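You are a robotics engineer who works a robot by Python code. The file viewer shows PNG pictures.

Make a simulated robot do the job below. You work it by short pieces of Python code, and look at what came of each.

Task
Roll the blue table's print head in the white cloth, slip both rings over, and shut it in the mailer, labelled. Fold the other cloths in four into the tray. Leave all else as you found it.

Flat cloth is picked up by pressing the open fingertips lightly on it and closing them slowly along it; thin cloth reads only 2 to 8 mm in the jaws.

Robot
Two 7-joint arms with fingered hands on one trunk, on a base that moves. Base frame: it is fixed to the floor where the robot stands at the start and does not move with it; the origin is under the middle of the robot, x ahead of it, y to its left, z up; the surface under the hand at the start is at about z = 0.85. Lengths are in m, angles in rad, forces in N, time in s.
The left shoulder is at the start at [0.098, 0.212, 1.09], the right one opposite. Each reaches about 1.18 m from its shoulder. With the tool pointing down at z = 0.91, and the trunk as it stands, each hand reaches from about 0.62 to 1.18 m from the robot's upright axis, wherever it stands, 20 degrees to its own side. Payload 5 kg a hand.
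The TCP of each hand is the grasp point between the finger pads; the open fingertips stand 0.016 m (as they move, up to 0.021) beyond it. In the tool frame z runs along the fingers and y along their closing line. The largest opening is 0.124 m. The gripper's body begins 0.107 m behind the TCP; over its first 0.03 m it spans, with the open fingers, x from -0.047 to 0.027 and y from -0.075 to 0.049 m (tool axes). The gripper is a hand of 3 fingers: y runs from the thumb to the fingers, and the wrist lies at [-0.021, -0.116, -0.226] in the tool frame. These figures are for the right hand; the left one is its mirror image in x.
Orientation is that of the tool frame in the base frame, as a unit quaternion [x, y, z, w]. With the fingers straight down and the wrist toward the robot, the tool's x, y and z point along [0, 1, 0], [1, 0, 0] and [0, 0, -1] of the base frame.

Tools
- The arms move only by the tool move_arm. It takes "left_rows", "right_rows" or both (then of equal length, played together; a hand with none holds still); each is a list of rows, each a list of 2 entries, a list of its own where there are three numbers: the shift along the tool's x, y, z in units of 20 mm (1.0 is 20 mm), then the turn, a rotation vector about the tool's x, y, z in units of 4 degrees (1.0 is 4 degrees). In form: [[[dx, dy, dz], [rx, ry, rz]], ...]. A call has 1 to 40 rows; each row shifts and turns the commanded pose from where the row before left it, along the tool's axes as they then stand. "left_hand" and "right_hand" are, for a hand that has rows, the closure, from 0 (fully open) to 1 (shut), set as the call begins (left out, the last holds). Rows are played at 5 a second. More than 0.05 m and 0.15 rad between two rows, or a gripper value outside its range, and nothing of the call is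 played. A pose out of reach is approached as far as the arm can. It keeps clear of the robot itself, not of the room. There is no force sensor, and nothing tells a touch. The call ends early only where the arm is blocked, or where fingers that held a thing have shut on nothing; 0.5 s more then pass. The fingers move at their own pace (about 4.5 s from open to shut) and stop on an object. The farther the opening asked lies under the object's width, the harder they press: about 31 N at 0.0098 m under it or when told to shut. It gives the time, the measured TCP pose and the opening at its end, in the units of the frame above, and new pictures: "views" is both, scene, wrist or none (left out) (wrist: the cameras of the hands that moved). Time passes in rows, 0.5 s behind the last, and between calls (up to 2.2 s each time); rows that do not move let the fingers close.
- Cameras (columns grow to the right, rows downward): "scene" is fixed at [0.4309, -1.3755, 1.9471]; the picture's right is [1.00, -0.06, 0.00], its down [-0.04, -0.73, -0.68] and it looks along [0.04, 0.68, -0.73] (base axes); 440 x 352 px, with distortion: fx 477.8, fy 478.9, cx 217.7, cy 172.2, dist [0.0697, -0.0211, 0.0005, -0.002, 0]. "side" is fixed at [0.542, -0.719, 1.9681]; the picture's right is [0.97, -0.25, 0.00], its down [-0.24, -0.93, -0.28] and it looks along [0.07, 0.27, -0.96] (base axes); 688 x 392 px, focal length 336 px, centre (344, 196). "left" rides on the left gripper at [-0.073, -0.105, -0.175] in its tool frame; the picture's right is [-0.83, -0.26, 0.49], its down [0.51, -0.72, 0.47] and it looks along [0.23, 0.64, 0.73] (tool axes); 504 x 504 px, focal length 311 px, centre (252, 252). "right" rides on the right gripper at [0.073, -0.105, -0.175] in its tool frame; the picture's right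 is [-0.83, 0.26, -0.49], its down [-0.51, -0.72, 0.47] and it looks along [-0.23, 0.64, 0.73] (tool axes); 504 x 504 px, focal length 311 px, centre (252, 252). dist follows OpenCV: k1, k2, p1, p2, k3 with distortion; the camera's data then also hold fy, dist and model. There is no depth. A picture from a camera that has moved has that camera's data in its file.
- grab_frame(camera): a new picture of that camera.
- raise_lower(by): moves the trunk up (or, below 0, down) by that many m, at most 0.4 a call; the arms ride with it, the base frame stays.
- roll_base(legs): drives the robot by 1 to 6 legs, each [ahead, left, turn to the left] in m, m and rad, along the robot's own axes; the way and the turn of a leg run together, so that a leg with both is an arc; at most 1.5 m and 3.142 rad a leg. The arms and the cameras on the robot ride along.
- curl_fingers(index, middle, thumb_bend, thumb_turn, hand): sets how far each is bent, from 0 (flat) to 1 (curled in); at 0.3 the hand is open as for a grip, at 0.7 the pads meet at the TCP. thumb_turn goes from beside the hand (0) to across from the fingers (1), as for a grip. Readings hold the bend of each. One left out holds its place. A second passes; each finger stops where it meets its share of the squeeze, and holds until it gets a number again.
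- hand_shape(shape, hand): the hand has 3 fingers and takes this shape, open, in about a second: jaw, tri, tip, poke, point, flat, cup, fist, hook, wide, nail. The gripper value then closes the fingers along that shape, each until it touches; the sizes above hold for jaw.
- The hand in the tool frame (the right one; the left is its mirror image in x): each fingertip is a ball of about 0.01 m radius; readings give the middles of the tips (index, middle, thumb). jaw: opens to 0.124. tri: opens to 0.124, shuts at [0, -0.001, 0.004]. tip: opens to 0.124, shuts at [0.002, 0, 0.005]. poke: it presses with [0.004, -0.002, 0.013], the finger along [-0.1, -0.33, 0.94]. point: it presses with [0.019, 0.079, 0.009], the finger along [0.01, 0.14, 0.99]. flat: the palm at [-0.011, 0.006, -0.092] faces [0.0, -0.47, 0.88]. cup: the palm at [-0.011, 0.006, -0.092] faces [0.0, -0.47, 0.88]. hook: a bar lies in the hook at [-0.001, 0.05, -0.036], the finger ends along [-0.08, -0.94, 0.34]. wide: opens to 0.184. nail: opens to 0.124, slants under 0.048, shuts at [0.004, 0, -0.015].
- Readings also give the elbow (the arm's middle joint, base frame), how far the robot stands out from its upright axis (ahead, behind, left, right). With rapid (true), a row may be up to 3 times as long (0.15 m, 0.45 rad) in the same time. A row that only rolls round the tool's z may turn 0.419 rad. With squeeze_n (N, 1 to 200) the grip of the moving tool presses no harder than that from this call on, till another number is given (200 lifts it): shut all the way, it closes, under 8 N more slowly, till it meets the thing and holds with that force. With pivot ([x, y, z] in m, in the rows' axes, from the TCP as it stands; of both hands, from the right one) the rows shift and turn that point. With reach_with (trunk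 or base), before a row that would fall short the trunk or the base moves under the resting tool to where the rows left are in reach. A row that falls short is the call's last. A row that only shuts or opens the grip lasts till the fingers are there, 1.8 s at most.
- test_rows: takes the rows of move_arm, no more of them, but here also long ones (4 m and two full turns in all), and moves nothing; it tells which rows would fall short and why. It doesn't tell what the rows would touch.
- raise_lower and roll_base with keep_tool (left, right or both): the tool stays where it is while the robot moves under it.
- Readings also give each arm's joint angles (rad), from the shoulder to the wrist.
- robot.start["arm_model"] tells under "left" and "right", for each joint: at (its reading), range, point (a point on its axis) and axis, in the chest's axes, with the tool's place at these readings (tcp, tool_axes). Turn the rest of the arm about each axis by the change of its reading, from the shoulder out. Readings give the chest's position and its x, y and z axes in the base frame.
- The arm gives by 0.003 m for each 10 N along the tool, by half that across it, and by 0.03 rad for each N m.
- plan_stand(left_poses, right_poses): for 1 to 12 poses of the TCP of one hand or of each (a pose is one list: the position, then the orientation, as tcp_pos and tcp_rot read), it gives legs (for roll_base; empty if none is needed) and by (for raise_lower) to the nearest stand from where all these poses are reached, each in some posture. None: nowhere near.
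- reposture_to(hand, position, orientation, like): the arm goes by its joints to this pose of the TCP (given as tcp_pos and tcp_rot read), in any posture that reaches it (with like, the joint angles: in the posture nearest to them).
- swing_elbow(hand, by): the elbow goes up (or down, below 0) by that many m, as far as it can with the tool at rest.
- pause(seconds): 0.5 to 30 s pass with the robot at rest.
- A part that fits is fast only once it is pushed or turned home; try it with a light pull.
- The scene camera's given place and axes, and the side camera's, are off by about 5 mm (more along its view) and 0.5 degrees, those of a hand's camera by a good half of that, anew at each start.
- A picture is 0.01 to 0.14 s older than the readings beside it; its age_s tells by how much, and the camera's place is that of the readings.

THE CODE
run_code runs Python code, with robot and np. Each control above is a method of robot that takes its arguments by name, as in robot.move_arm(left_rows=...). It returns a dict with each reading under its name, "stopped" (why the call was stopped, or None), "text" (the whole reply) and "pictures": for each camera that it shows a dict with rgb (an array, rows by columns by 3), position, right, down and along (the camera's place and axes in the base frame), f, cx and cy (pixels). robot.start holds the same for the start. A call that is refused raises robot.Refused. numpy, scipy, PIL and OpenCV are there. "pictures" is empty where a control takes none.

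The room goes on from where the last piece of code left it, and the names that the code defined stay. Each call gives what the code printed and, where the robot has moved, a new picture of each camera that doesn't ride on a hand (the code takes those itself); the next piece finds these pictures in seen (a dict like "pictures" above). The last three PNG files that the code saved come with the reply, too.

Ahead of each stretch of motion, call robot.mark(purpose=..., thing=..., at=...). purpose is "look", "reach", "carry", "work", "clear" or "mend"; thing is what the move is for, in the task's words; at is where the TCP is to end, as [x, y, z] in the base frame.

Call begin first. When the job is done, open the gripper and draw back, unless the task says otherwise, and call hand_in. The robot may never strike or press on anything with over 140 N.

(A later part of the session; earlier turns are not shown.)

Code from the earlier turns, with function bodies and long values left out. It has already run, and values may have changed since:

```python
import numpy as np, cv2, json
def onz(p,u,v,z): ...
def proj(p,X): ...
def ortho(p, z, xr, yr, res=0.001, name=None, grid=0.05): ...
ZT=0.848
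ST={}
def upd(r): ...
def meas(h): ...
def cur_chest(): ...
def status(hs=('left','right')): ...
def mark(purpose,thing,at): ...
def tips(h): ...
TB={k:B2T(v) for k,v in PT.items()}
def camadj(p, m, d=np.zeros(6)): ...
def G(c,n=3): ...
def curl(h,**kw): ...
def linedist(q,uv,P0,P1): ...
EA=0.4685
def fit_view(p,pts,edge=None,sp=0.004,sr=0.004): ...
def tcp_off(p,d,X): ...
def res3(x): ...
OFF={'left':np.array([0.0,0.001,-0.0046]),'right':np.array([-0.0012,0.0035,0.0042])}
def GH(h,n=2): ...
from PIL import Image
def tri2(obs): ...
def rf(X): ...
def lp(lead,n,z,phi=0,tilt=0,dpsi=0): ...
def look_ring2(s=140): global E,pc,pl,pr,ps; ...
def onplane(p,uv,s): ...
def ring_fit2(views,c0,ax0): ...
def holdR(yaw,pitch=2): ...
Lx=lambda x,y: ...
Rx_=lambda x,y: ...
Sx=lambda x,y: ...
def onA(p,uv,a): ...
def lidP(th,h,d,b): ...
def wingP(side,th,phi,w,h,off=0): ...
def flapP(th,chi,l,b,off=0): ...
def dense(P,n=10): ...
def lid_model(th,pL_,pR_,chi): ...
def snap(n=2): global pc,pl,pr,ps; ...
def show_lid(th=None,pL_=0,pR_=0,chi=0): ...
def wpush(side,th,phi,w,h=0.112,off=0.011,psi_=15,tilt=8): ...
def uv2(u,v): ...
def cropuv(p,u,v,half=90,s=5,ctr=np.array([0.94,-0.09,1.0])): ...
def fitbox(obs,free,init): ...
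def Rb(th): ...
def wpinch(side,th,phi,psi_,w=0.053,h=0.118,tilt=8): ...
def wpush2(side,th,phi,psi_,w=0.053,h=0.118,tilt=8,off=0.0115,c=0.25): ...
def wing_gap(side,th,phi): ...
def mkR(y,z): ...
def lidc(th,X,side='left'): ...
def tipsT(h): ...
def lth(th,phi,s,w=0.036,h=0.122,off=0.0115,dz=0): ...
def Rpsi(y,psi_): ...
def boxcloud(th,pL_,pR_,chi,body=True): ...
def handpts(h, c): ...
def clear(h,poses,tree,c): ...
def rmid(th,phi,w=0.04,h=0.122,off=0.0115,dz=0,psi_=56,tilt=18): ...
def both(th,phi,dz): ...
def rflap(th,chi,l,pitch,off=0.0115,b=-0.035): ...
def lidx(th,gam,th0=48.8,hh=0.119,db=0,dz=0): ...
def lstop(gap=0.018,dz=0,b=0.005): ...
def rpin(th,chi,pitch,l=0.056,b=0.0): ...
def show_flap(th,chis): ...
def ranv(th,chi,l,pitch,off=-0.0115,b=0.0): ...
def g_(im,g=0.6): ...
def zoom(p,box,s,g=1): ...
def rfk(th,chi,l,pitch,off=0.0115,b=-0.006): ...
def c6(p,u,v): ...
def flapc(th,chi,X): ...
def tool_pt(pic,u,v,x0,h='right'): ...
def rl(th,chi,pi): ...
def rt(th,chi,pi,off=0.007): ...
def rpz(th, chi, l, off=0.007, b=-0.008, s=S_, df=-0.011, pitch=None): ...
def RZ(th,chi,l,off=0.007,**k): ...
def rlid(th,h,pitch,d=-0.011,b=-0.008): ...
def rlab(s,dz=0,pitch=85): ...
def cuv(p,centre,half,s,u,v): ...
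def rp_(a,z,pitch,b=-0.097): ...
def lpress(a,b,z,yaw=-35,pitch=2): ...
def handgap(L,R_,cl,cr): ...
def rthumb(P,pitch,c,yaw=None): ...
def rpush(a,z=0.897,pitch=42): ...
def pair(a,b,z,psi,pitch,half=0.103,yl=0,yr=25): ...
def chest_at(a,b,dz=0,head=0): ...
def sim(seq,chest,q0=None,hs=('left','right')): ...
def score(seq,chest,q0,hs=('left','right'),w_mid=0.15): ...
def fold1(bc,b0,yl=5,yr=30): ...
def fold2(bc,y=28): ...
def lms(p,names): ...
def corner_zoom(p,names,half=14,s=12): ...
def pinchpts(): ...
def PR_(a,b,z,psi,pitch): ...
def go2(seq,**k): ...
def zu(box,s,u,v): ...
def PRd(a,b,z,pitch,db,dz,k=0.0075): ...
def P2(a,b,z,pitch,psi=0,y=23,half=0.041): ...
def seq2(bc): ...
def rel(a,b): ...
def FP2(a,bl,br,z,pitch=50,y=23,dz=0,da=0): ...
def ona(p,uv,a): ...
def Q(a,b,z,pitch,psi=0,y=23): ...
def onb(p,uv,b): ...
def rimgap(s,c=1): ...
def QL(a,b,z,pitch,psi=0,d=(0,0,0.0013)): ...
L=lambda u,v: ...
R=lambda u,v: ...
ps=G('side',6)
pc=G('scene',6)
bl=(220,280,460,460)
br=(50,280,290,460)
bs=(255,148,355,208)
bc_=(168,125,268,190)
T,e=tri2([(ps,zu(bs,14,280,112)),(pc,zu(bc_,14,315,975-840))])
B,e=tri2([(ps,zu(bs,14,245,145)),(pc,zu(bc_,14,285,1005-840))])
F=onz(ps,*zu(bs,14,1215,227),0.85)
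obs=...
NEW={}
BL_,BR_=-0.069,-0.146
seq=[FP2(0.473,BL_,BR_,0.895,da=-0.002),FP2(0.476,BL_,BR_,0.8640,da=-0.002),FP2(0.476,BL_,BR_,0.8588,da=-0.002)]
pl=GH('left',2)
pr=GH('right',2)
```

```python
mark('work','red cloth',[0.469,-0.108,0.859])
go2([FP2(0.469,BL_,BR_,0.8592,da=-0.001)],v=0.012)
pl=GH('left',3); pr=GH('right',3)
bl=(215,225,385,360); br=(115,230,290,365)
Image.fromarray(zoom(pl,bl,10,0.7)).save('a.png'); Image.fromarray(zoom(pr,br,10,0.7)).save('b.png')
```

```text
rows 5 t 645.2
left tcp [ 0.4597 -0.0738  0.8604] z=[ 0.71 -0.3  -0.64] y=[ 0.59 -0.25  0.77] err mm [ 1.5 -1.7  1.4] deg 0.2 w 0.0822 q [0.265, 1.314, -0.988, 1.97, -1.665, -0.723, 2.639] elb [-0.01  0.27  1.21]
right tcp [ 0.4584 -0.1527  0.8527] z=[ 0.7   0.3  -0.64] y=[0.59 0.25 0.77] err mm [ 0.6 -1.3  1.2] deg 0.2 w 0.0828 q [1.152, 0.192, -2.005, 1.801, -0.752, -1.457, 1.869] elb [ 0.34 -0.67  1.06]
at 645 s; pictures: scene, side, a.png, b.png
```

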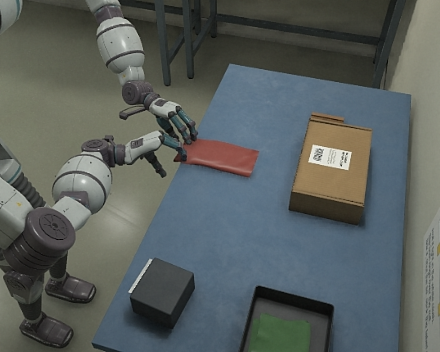

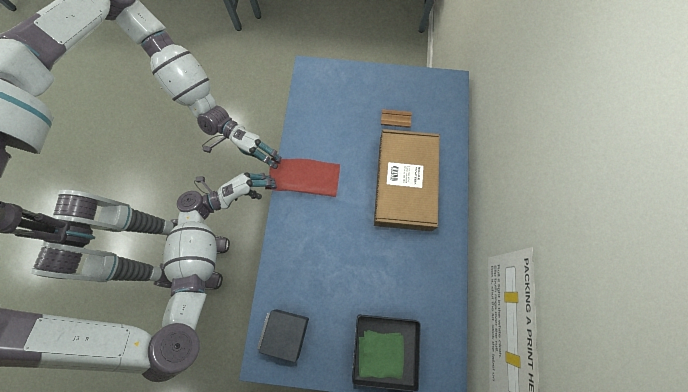

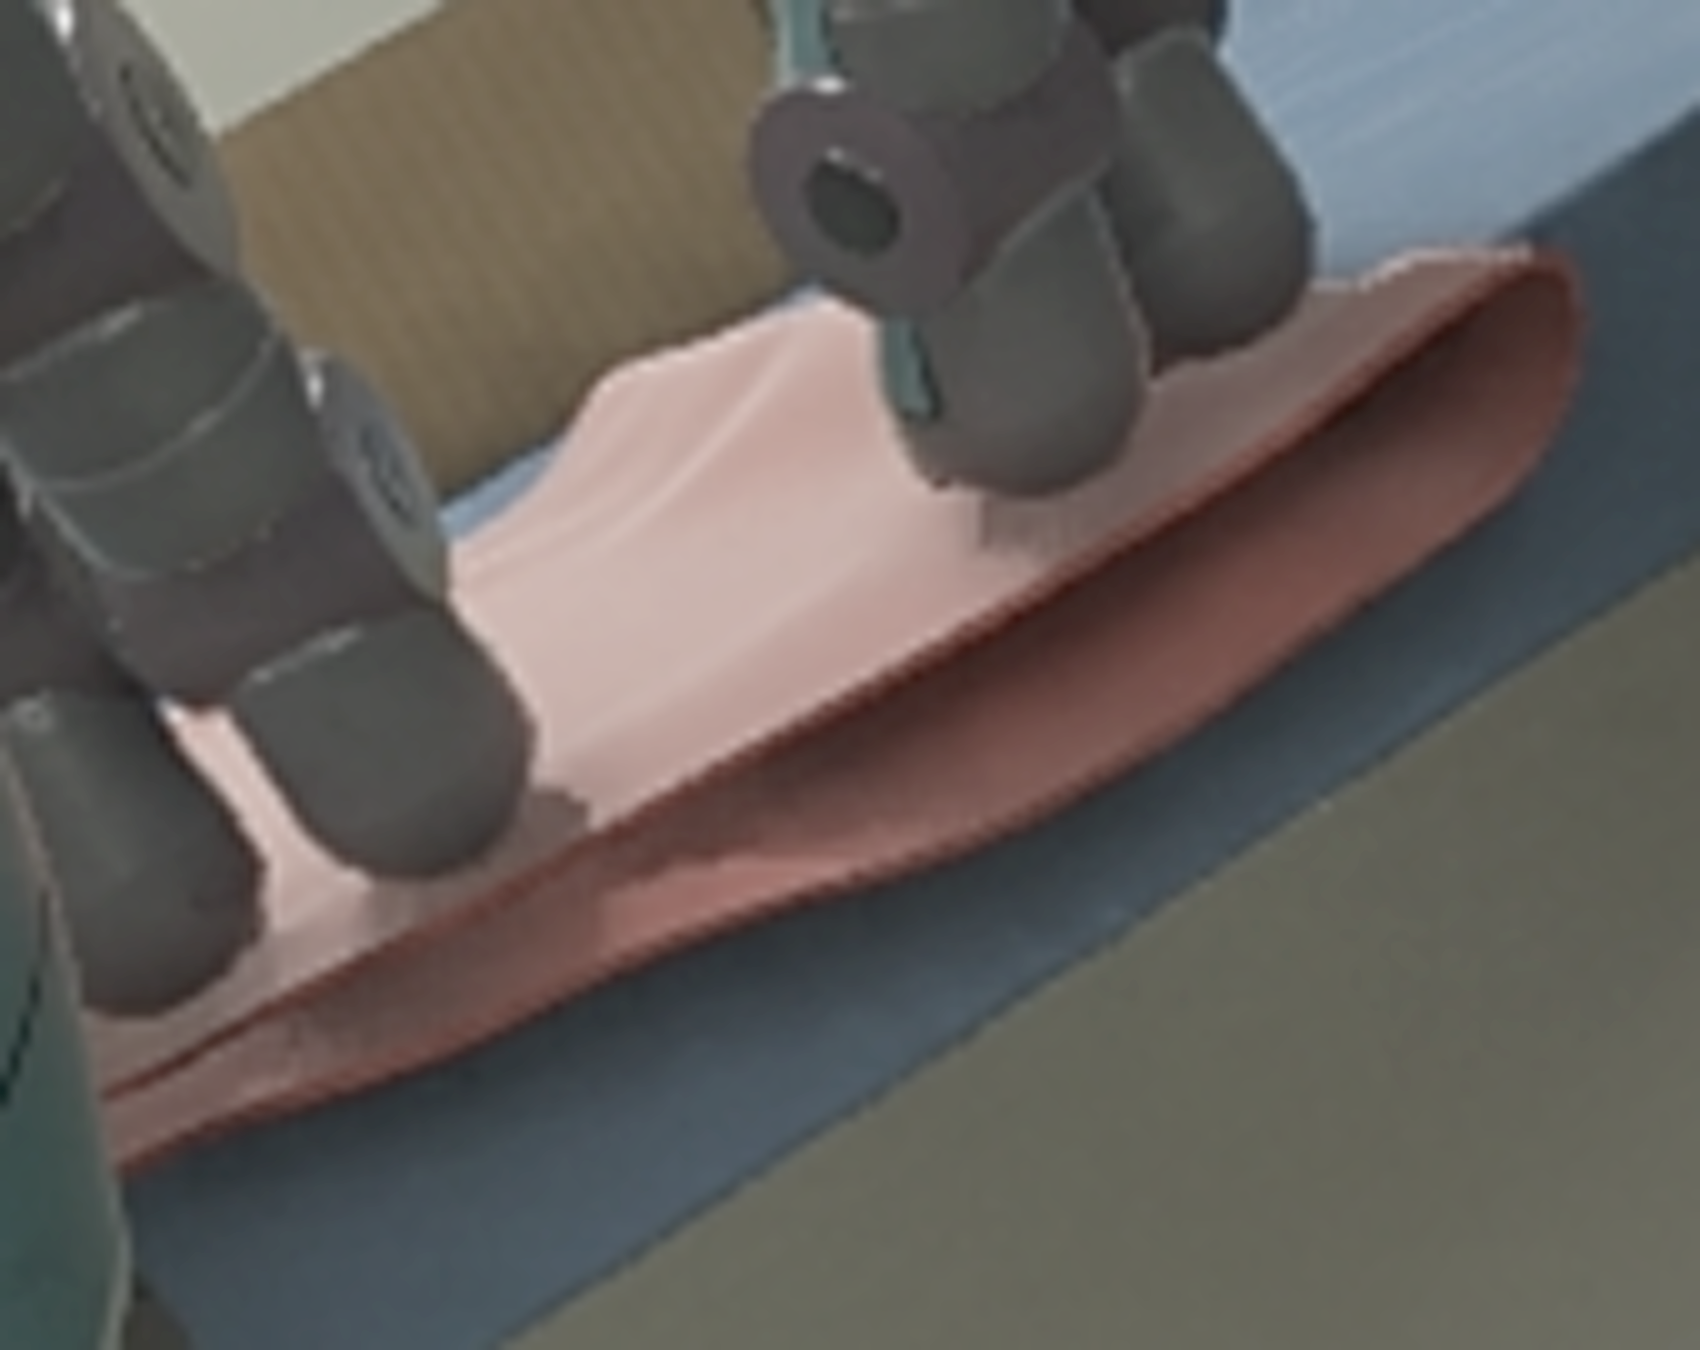

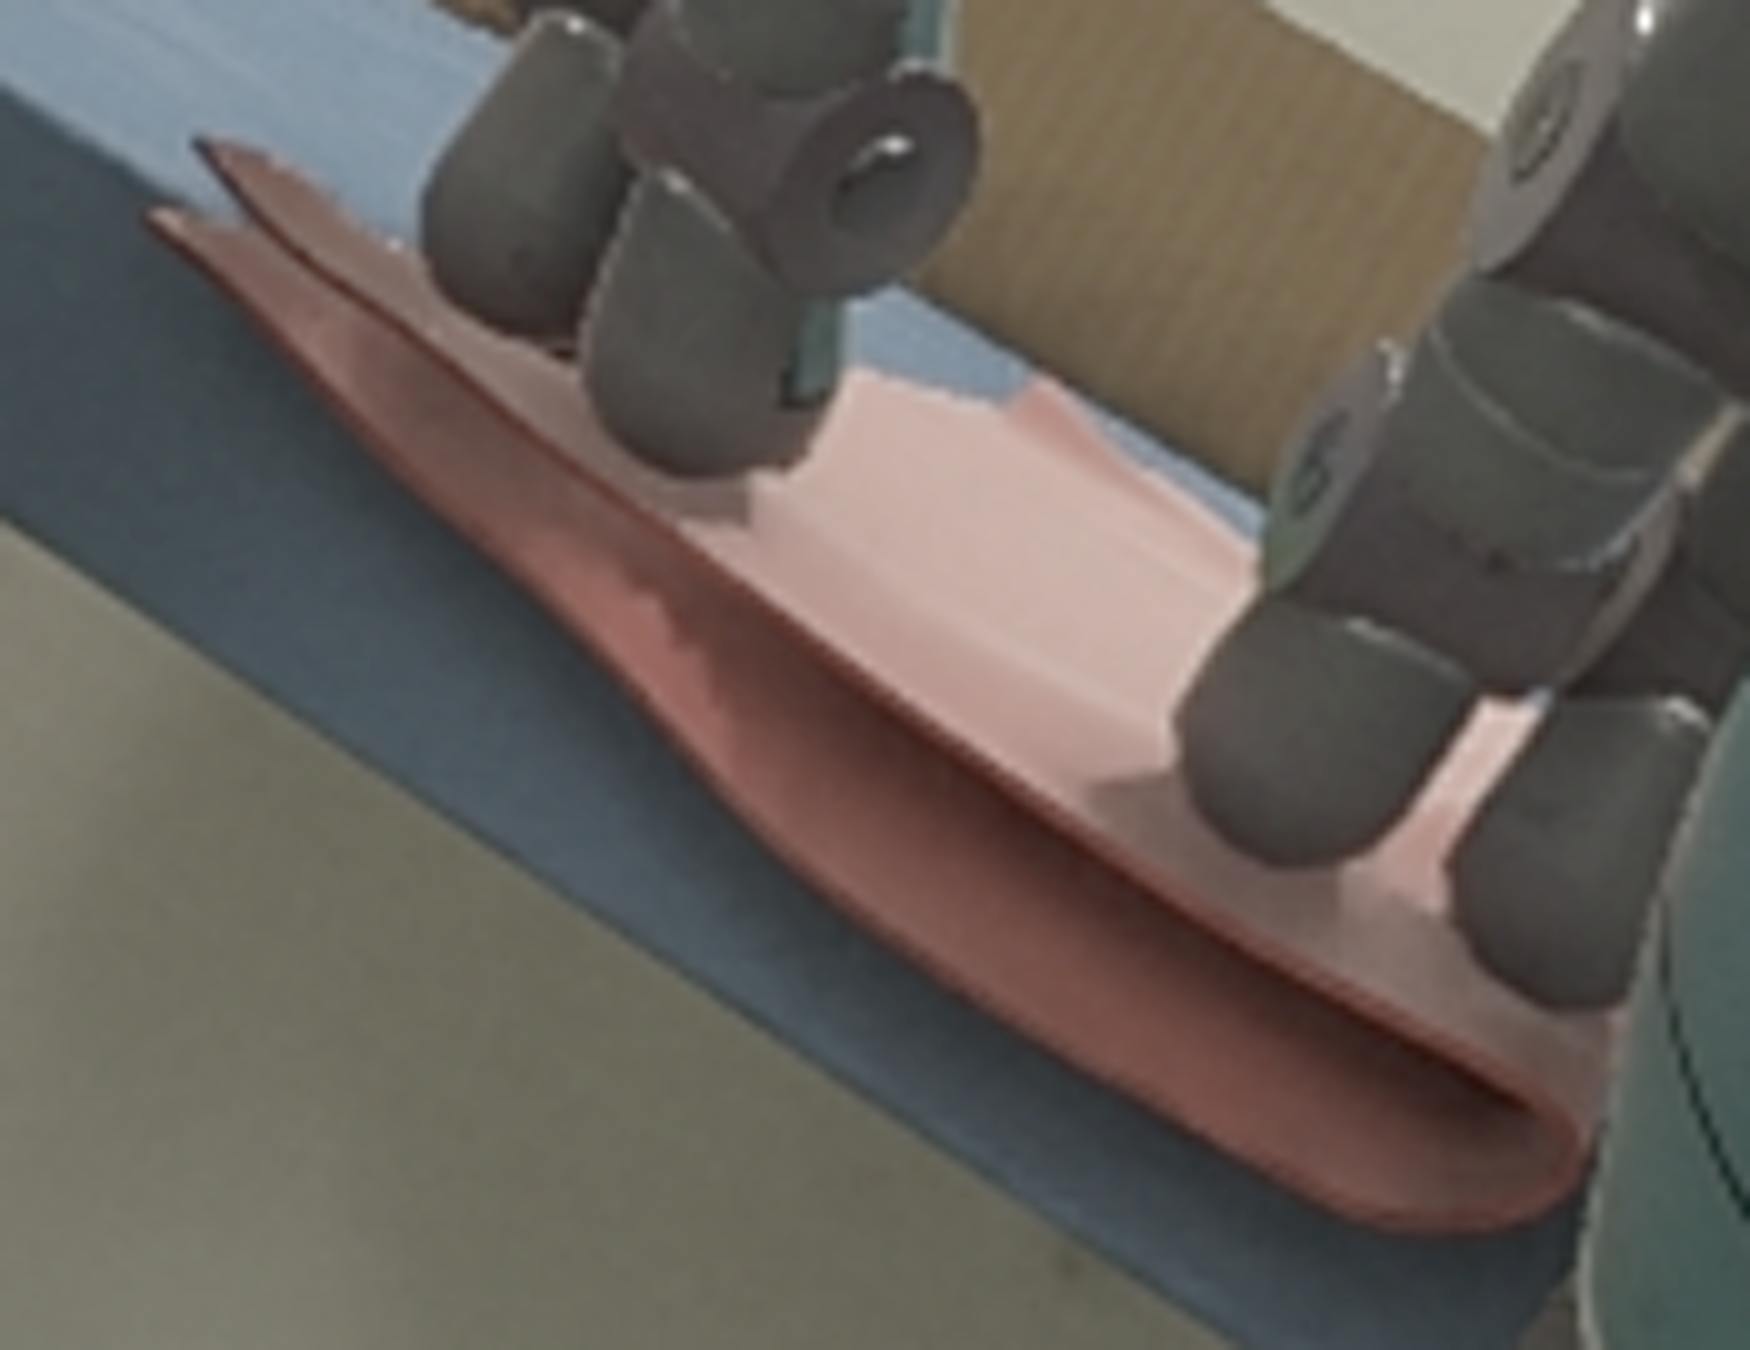

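```python
print('edge z',[ona(pl,zu(bl,10,1690,105),EA).round(4),ona(pr,zu(br,10,10,92),EA).round(4)])
for a in(0.440,0.446):
    print('L bottom',[ona(pl,zu(bl,10,*u),a).round(4) for u in((125,1172),(400,1078),(700,935),(1000,840),(1250,685),(1480,515),(1585,330))])
    print('R bottom',[ona(pr,zu(br,10,*u),a).round(4) for u in((145,222),(400,490),(600,670),(800,885),(1100,1085),(1380,1225),(1575,1170))])
print('R top',[ona(pr,zu(br,10,*u),0.446).round(4) for u in((197,140),(400,335),(700,560),(1000,775),(1300,975),(1540,1100))])
ps=G('side',6); pc=G('scene',6)
Image.fromarray(np.vstack([zoom(ps,(255,160,295,200),18),zoom(pc,(160,135,200,175),18)])).save('c.png')
for h in('left','right'): print(h,(tips(h)+OFF[h]).round(4))
```

```text
edge z [array([ 0.4685, -0.1947,  0.8504]), array([ 0.4685, -0.0206,  0.8478])]
L bottom [array([ 0.44  , -0.0508,  0.8514]), array([ 0.44  , -0.0682,  0.8471]), array([ 0.44  , -0.0891,  0.8444]), array([ 0.44  , -0.1091,  0.839 ]), array([ 0.44  , -0.129 ,  0.8384]), array([ 0.44  , -0.1489,  0.8395]), array([ 0.44  , -0.1622,  0.846 ])]
R bottom [array([ 0.44  , -0.0518,  0.8503]), array([ 0.44  , -0.0778,  0.8445]), array([ 0.44  , -0.0963,  0.8417]), array([ 0.44  , -0.1155,  0.8372]), array([ 0.44  , -0.1391,  0.8371]), array([ 0.44  , -0.1588,  0.8394]), array([ 0.44  , -0.1674,  0.849 ])]
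L bottom [array([ 0.446 , -0.0506,  0.8503]), array([ 0.446 , -0.0685,  0.8459]), array([ 0.446 , -0.09  ,  0.8431]), array([ 0.446 , -0.1106,  0.8375]), array([ 0.446 , -0.1311,  0.837 ]), array([ 0.446 , -0.1516,  0.838 ]), array([ 0.446 , -0.1654,  0.8448])]
R bottom [array([ 0.446 , -0.0486,  0.8492]), array([ 0.446 , -0.0753,  0.8432]), array([ 0.446 , -0.0944,  0.8403]), array([ 0.446 , -0.1142,  0.8357]), array([ 0.446 , -0.1384,  0.8356]), array([ 0.446 , -0.1588,  0.838 ]), array([ 0.446 , -0.1676,  0.8478])]
R top [array([ 0.446 , -0.0487,  0.856 ]), array([ 0.446 , -0.0694,  0.8522]), array([ 0.446 , -0.0964,  0.8503]), array([ 0.446 , -0.122 ,  0.8491]), array([ 0.446 , -0.146 ,  0.8487]), array([ 0.446 , -0.1635,  0.8504])]
left [[ 0.466  -0.0818  0.8607]
 [ 0.4754 -0.0596  0.861 ]
 [ 0.411  -0.0368  0.7934]]
right [[ 0.4645 -0.1356  0.861 ]
 [ 0.4744 -0.1578  0.8608]
 [ 0.4087 -0.1807  0.7926]]
at 645 s; pictures: c.png
```

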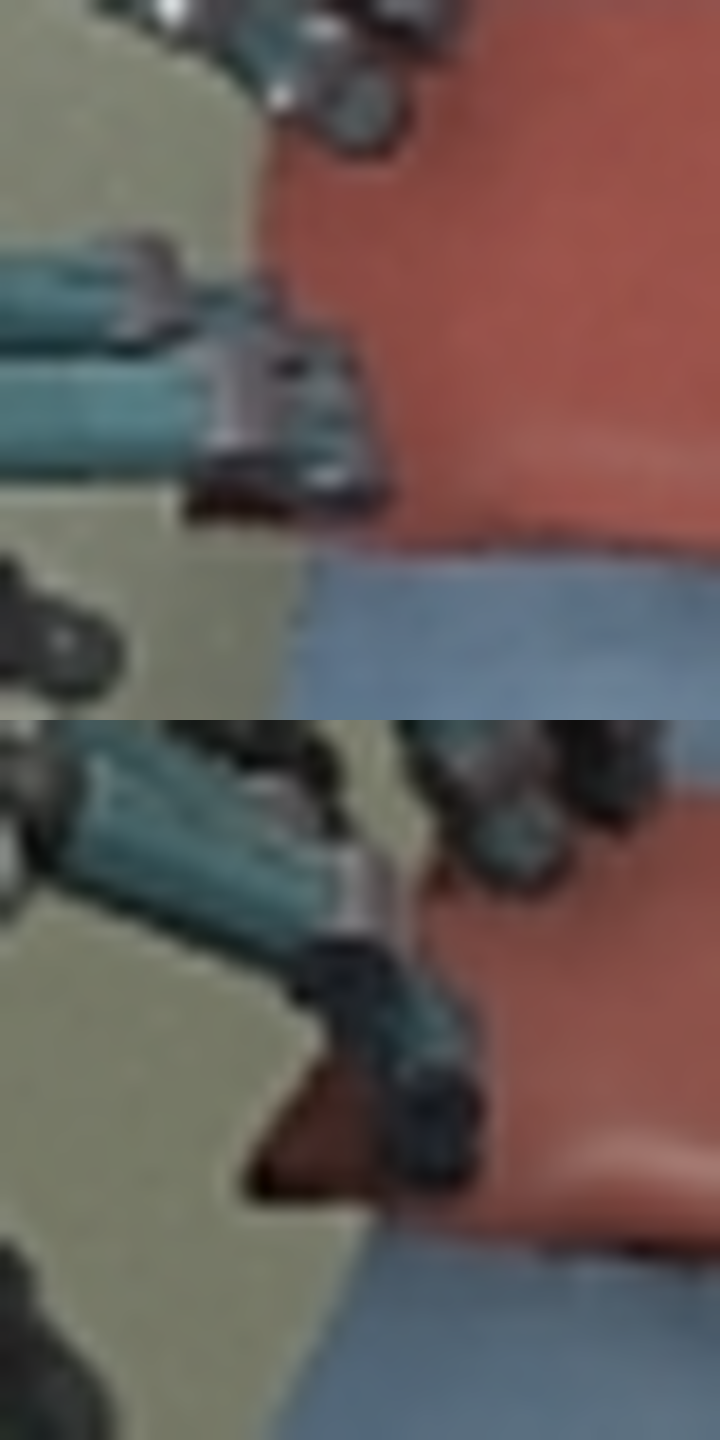

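```python
mark('reach','red cloth',[0.462,-0.108,0.855])
for h in('right','left'): curl(h,thumb_bend=0.78)
r=robot.pause(seconds=1.0); upd(r); status()
print(tipsT('left'),tipsT('right'),ST['left_bend'],ST['right_bend'])
pl=GH('left',2); pr=GH('right',2)
Image.fromarray(np.hstack([zoom(pl,(190,200,400,380),4.3,0.7),zoom(pr,(104,200,314,380),4.3,0.7)])).save('c.png')
```

```text
right curl None [0.66, 0.67, 0.72, 1.0] [[0.0082, 0.0126, 0.0056], [-0.016, 0.0115, 0.0057], [0.0014, -0.0062, 0.0017]] 0.0064
left curl None [0.66, 0.68, 0.74, 1.0] [[-0.0089, 0.0145, 0.0063], [0.0166, 0.012, 0.0061], [-0.0016, -0.0056, 0.0003]] 0.0068
left tcp [ 0.4591 -0.0732  0.8599] z=[ 0.71 -0.3  -0.64] y=[ 0.59 -0.25  0.77] err mm [ 0.9 -1.1  0.9] deg 0.2 w 0.0066 q [0.265, 1.314, -0.988, 1.969, -1.669, -0.724, 2.642] elb [-0.01  0.27  1.21]
right tcp [ 0.458  -0.1528  0.8525] z=[ 0.7   0.3  -0.64] y=[0.59 0.25 0.77] err mm [ 0.2 -1.4  1. ] deg 0.2 w 0.006 q [1.152, 0.194, -2.007, 1.801, -0.752, -1.457, 1.869] elb [ 0.34 -0.67  1.06]
[[-0.0071  0.0154  0.0058]
 [ 0.0163  0.0128  0.0058]
 [-0.002  -0.0038  0.0004]] [[ 0.0096  0.0152  0.0054]
 [-0.0154  0.0131  0.0062]
 [ 0.0013 -0.0045  0.0012]] [0.65, 0.67, 0.72, 1.0] [0.65, 0.67, 0.72, 1.0]
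at 649 s; pictures: scene, side, c.png
```

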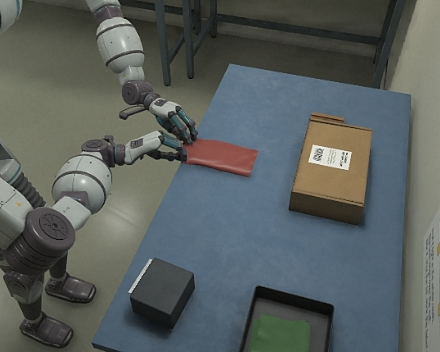

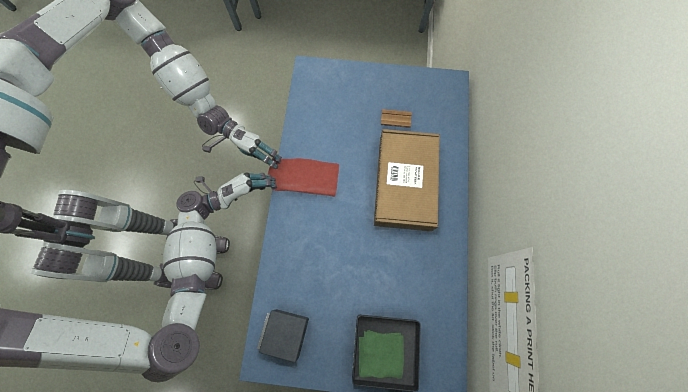

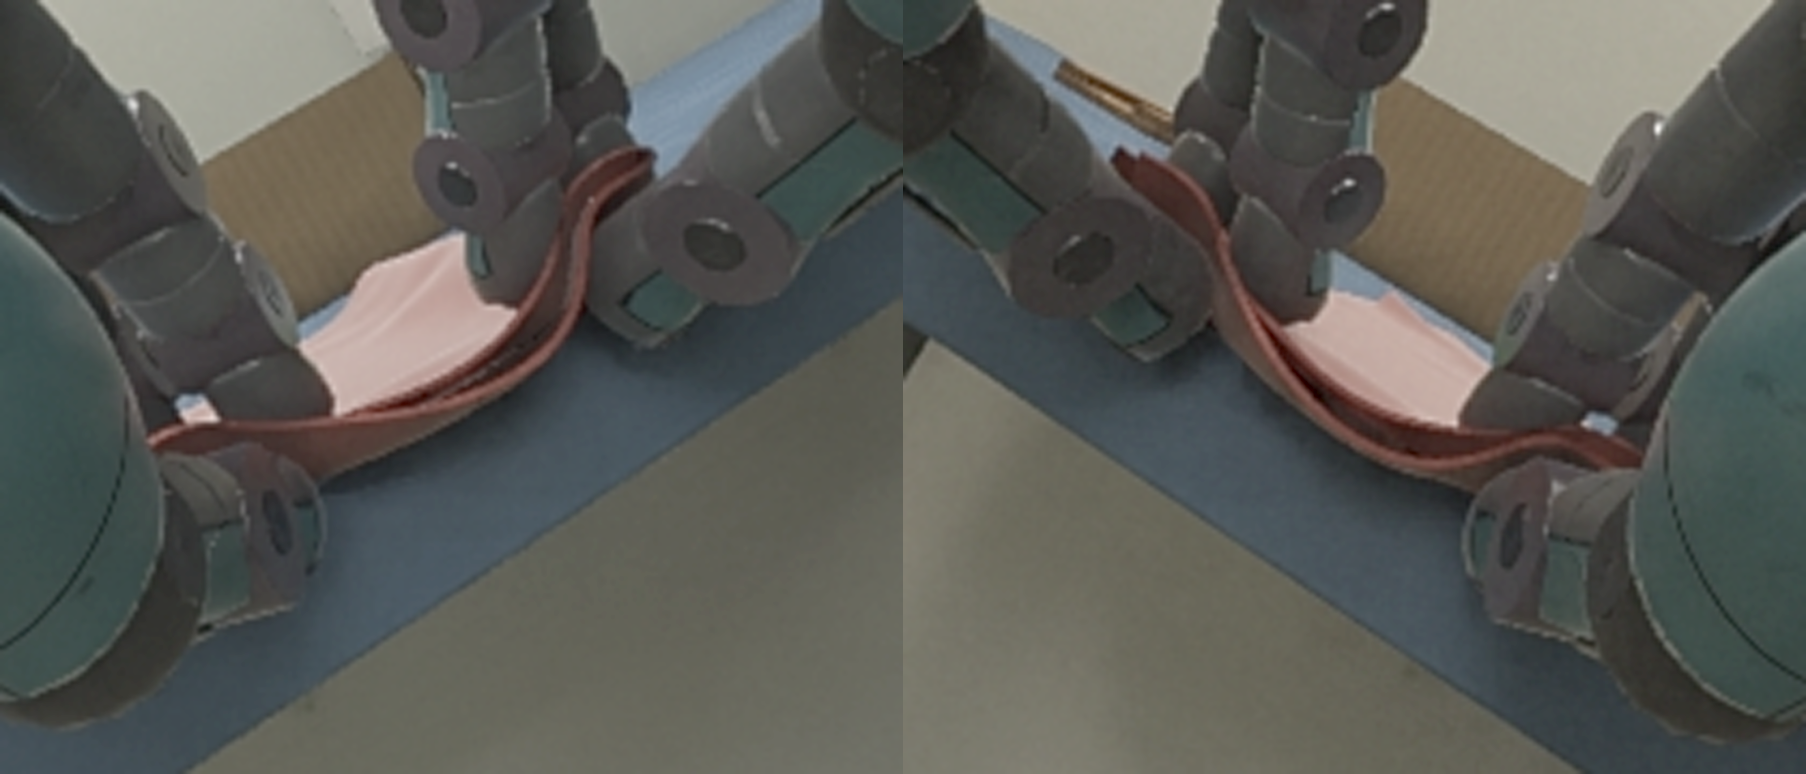

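```python
pp=pinchpts(); print(pp)
H2=float(pp['left'][1]-pp['right'][1])/2; bc=float(pp['left'][1]+pp['right'][1])/2; print(H2,bc)
B2=-0.632
seq=[Q(0.462,bc,0.885,50),Q(0.50,bc,0.96,51),Q(0.58,bc-0.005,1.05,53),Q(0.67,bc-0.04,1.12,54),Q(0.73,-0.40,1.15,54),Q(0.79,-0.57,1.15,54),Q(0.832,B2,1.125,53)]
_=sim(seq,cur_chest())
mark('carry','red cloth',[0.832,B2,1.125])
go2(seq,v=0.15,w=0.5,blend=0.5)
pl=GH('left',2); pr=GH('right',2); ps=G('side',4); pc=G('scene',4)
Image.fromarray(np.hstack([zoom(pl,(0,0,504,504),1.8,0.7),zoom(pr,(0,0,504,504),1.8,0.7)])).save('c.png')
Image.fromarray(zoom(ps,(330,290,450,392),9,0.7)).save('a.png'); Image.fromarray(zoom(pc,(210,220,370,352),8,0.7)).save('b.png')
```

```text
{'left': array([ 0.46130065, -0.06790454,  0.85179932]), 'right': array([ 0.46030065, -0.14709546,  0.85179932])}
0.03959545754800124 -0.1075
l [ 0.46 -0.07  0.89] err 0.000 q [ 0.27  1.37 -0.97  2.04 -1.6  -0.72  2.61] marg 0.39 j7 elb [-0.01  0.28  1.24] wr [0.24 0.04 0.95]
l [ 0.5  -0.07  0.97] err 0.000 q [ 0.33  1.44 -0.9   2.11 -1.47 -0.64  2.57] marg 0.40 j4 elb [-0.    0.28  1.27] wr [0.28 0.04 1.02]
l [ 0.58 -0.08  1.06] err 0.000 q [ 0.45  1.39 -0.75  2.1  -1.25 -0.44  2.45] marg 0.41 j4 elb [0.02 0.28 1.26] wr [0.36 0.04 1.1 ]
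l [ 0.67 -0.11  1.13] err 0.000 q [ 0.75  1.23 -0.8   2.02 -0.7  -0.29  1.91] marg 0.50 j4 elb [0.08 0.26 1.21] wr [0.44 0.01 1.17]
l [ 0.73 -0.36  1.16] err 0.000 q [ 1.14  0.78 -1.12  1.98 -0.28 -0.68  1.37] marg 0.54 j4 elb [0.27 0.12 1.15] wr [ 0.5  -0.25  1.2 ]
l [ 0.79 -0.53  1.16] err 0.000 q [ 1.2   0.4  -1.15  1.7  -0.31 -0.75  1.28] marg 0.80 j2 elb [ 0.35 -0.04  1.12] wr [ 0.56 -0.42  1.2 ]
l [ 0.83 -0.6   1.13] err 0.000 q [ 1.22  0.24 -1.16  1.48 -0.36 -0.69  1.29] marg 0.64 j2 elb [ 0.37 -0.11  1.12] wr [ 0.61 -0.48  1.18]
r [ 0.46 -0.15  0.88] err 0.000 q [ 1.    0.26 -1.78  1.86 -0.83 -1.33  1.68] marg 0.65 j4 elb [ 0.29 -0.7   1.02] wr [ 0.24 -0.27  0.94]
r [ 0.5  -0.15  0.96] err 0.000 q [ 0.96  0.28 -1.58  1.94 -0.77 -1.23  1.5 ] marg 0.57 j4 elb [ 0.28 -0.71  1.01] wr [ 0.28 -0.27  1.01]
r [ 0.58 -0.16  1.05] err 0.000 q [ 1.01  0.28 -1.38  1.93 -0.63 -1.12  1.36] marg 0.58 j4 elb [ 0.3  -0.71  1.03] wr [ 0.36 -0.27  1.09]
r [ 0.67 -0.19  1.12] err 0.000 q [ 1.11  0.32 -1.26  1.87 -0.46 -0.99  1.3 ] marg 0.64 j4 elb [ 0.33 -0.73  1.08] wr [ 0.45 -0.31  1.16]
r [ 0.73 -0.44  1.15] err 0.000 q [ 1.09  0.77 -1.08  1.97 -0.28 -0.64  1.34] marg 0.55 j4 elb [ 0.25 -0.92  1.14] wr [ 0.51 -0.56  1.19]
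r [ 0.79 -0.61  1.15] err 0.000 q [ 1.06  0.95 -0.96  1.77 -0.23 -0.28  1.4 ] marg 0.74 j4 elb [ 0.2  -0.98  1.17] wr [ 0.57 -0.73  1.19]
r [ 0.83 -0.68  1.12] err 0.000 q [ 1.07  0.94 -0.95  1.59 -0.22 -0.11  1.39] marg 0.93 j4 elb [ 0.21 -0.98  1.17] wr [ 0.61 -0.79  1.17]
rows 32 t 656.1
left tcp [ 0.8299 -0.5979  1.1315] z=[ 0.73 -0.31 -0.6 ] y=[ 0.56 -0.23  0.8 ] err mm [ 1.1 -1.4 -0.5] deg 0.2 w 0.0062 q [1.325, 0.271, -1.311, 1.47, -0.368, -0.73, 1.463] elb [ 0.39 -0.09  1.16]
right tcp [ 0.8294 -0.6774  1.1246] z=[ 0.74  0.31 -0.6 ] y=[0.55 0.23 0.8 ] err mm [ 0.1 -1.4  0.1] deg 0.2 w 0.0054 q [1.415, 1.014, -1.457, 1.585, -1.042, -0.264, 2.431] elb [ 0.23 -1.    1.26]
at 657 s; pictures: scene, side, c.png, a.png, b.png
```

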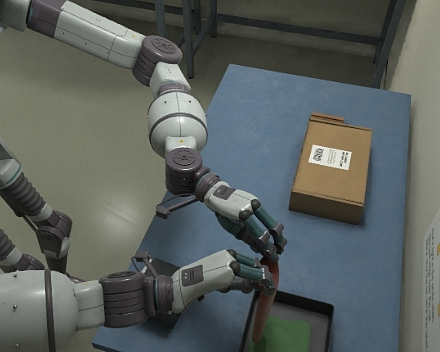

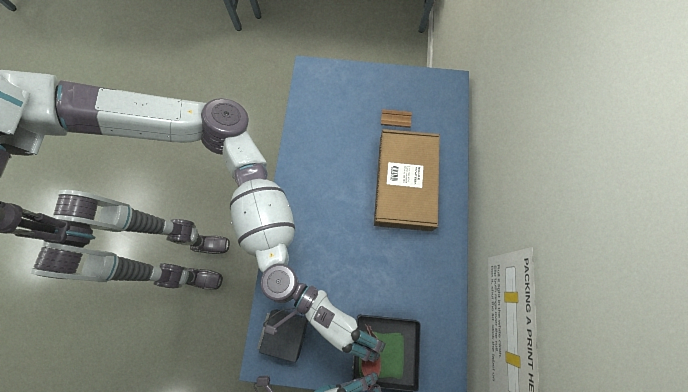

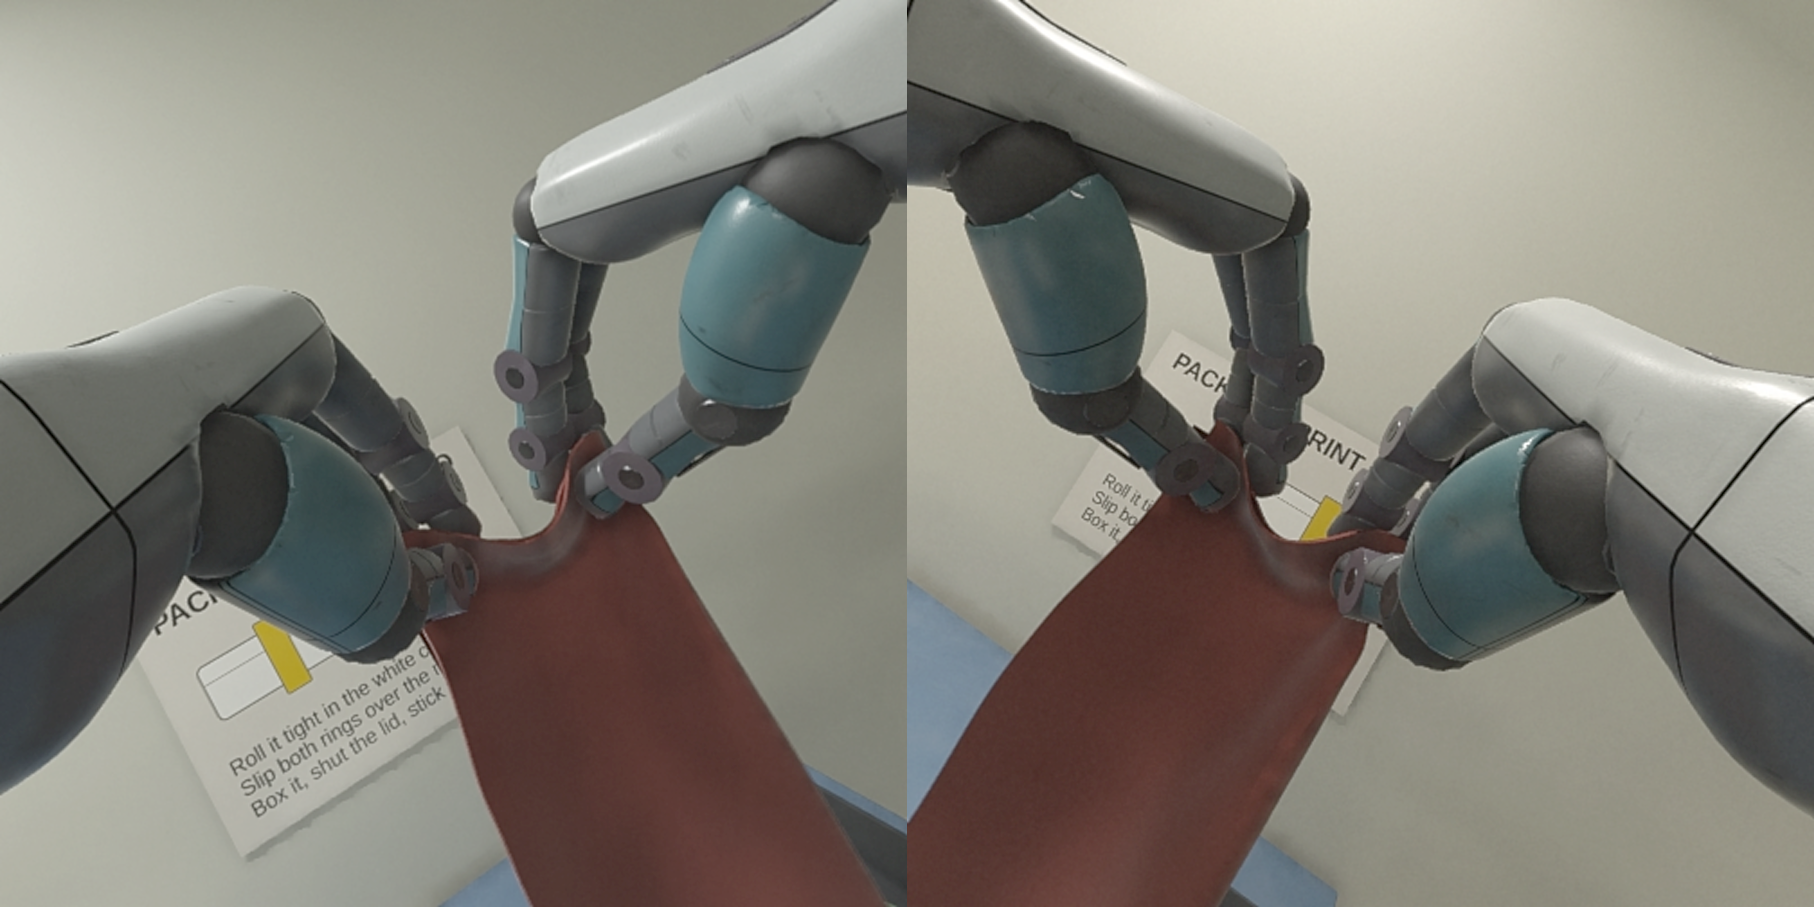

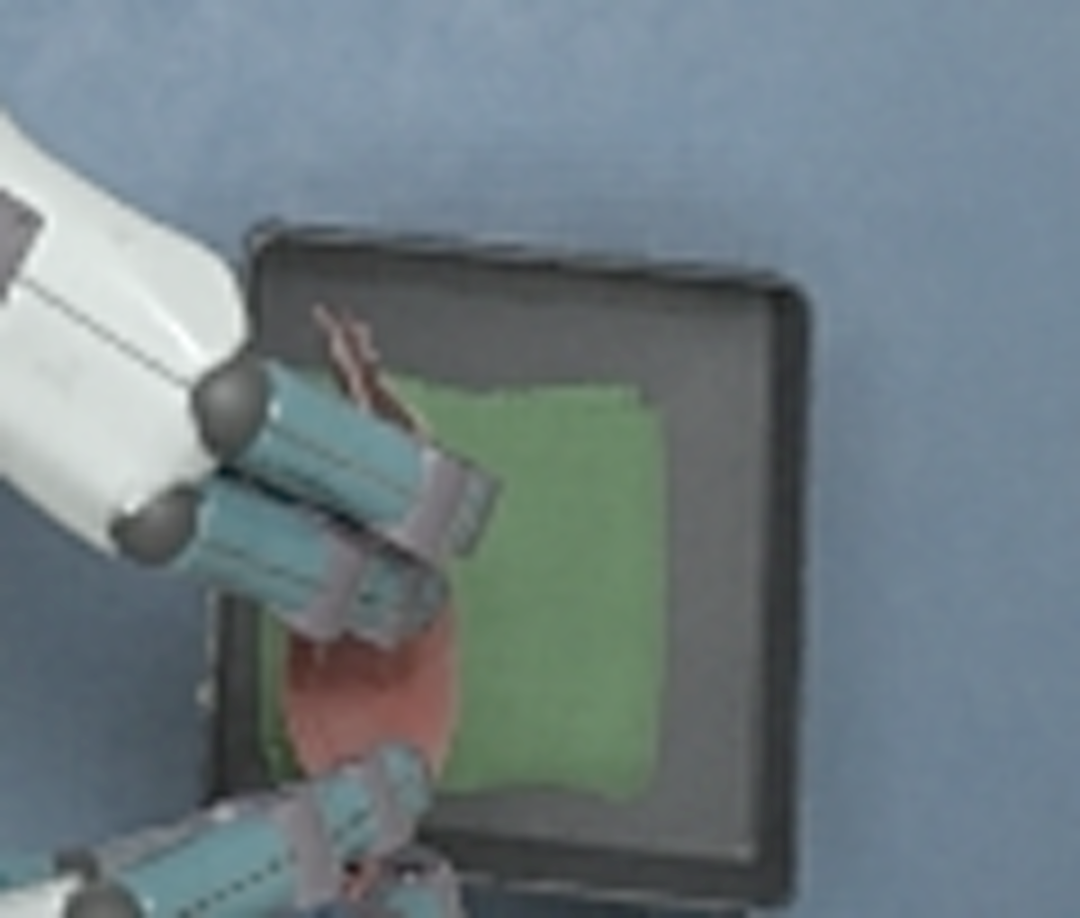

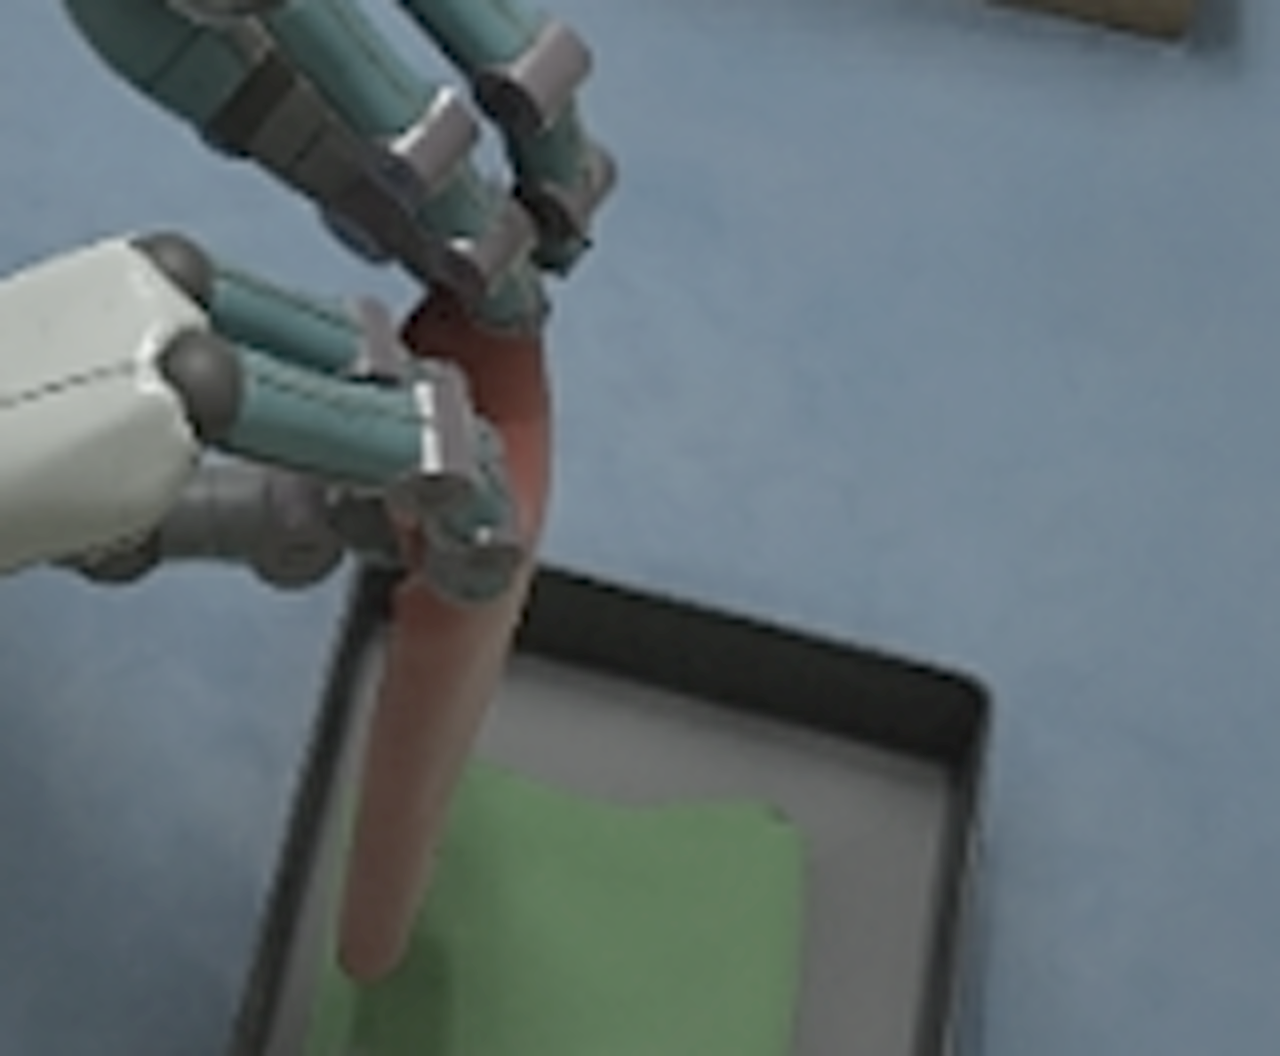

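```python
bs=(330,290,450,392); bc_=(210,220,370,352)
for z in(0.895,0.905): print('hem corners',onz(ps,*zu(bs,9,316,305),z).round(4),onz(ps,*zu(bs,9,348,308),z).round(4))
for b in(-0.68,-0.685,-0.69,-0.695): print('crease bottom',onb(pc,zu(bc_,8,368,982),b).round(4))
print('green crease L',tri2([(ps,zu(bs,9,662,408)),(pc,zu(bc_,8,803,830))]))
for h in('left','right'): print(h,(tips(h)+OFF[h]).round(4))
```

```text
hem corners [ 0.8267 -0.5675  0.895 ] [ 0.8375 -0.5673  0.895 ]
hem corners [ 0.8261 -0.5668  0.905 ] [ 0.8367 -0.5666  0.905 ]
crease bottom [ 0.8353 -0.68    0.886 ]
crease bottom [ 0.8358 -0.685   0.8976]
crease bottom [ 0.8364 -0.69    0.9091]
crease bottom [ 0.8369 -0.695   0.9207]
green crease L (array([ 0.94728812, -0.59021483,  0.8677305 ]), [1.0, 1.0])
left [[ 0.8398 -0.6081  1.1359]
 [ 0.8457 -0.5839  1.1332]
 [ 0.8277 -0.5941  1.1241]]
right [[ 0.8385 -0.6578  1.1357]
 [ 0.8452 -0.6826  1.1331]
 [ 0.8265 -0.6712  1.1262]]
at 657 s; pictures: none, as the robot has not moved
```

```python
B2=-0.636
seq=[Q(0.839,B2,1.102,53),Q(0.844,B2,1.087,53),Q(0.862,B2,1.065,52),Q(0.904,B2,1.025,50),Q(0.939,B2,0.988,47)]
mark('work','red cloth',[0.939,B2,0.988])
go2(seq,v=0.06,w=0.5,blend=0.5)
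pl=GH('left',2); pr=GH('right',2); ps=G('side',4); pc=G('scene',4)
Image.fromarray(np.hstack([zoom(pl,(0,0,504,504),1.8,0.7),zoom(pr,(0,0,504,504),1.8,0.7)])).save('c.png')
Image.fromarray(ortho(ps,0.87,(0.78,1.02),(-0.76,-0.52),0.00025,None,0.02)).save('a.png'); Image.fromarray(zoom(pc,(210,230,370,352),8,0.7)).save('b.png')
```

```text
rows 18 t 661.6
left tcp [ 0.9373 -0.6018  0.9954] z=[ 0.67 -0.29 -0.68] y=[ 0.63 -0.26  0.73] err mm [ 1.3 -1.2  0.1] deg 0.3 w 0.0062 q [1.281, 0.047, -1.257, 0.867, -0.59, -0.375, 1.644] elb [ 0.39 -0.2   1.14]
right tcp [ 0.9365 -0.6809  0.9874] z=[ 0.68  0.29 -0.68] y=[0.63 0.26 0.73] err mm [-0.1 -1.  -0.4] deg 0.3 w 0.0054 q [1.028, 0.571, -0.71, 1.03, -1.042, 0.222, 1.887] elb [ 0.28 -0.85  1.09]
at 662 s; pictures: scene, side, c.png, a.png, b.png
```

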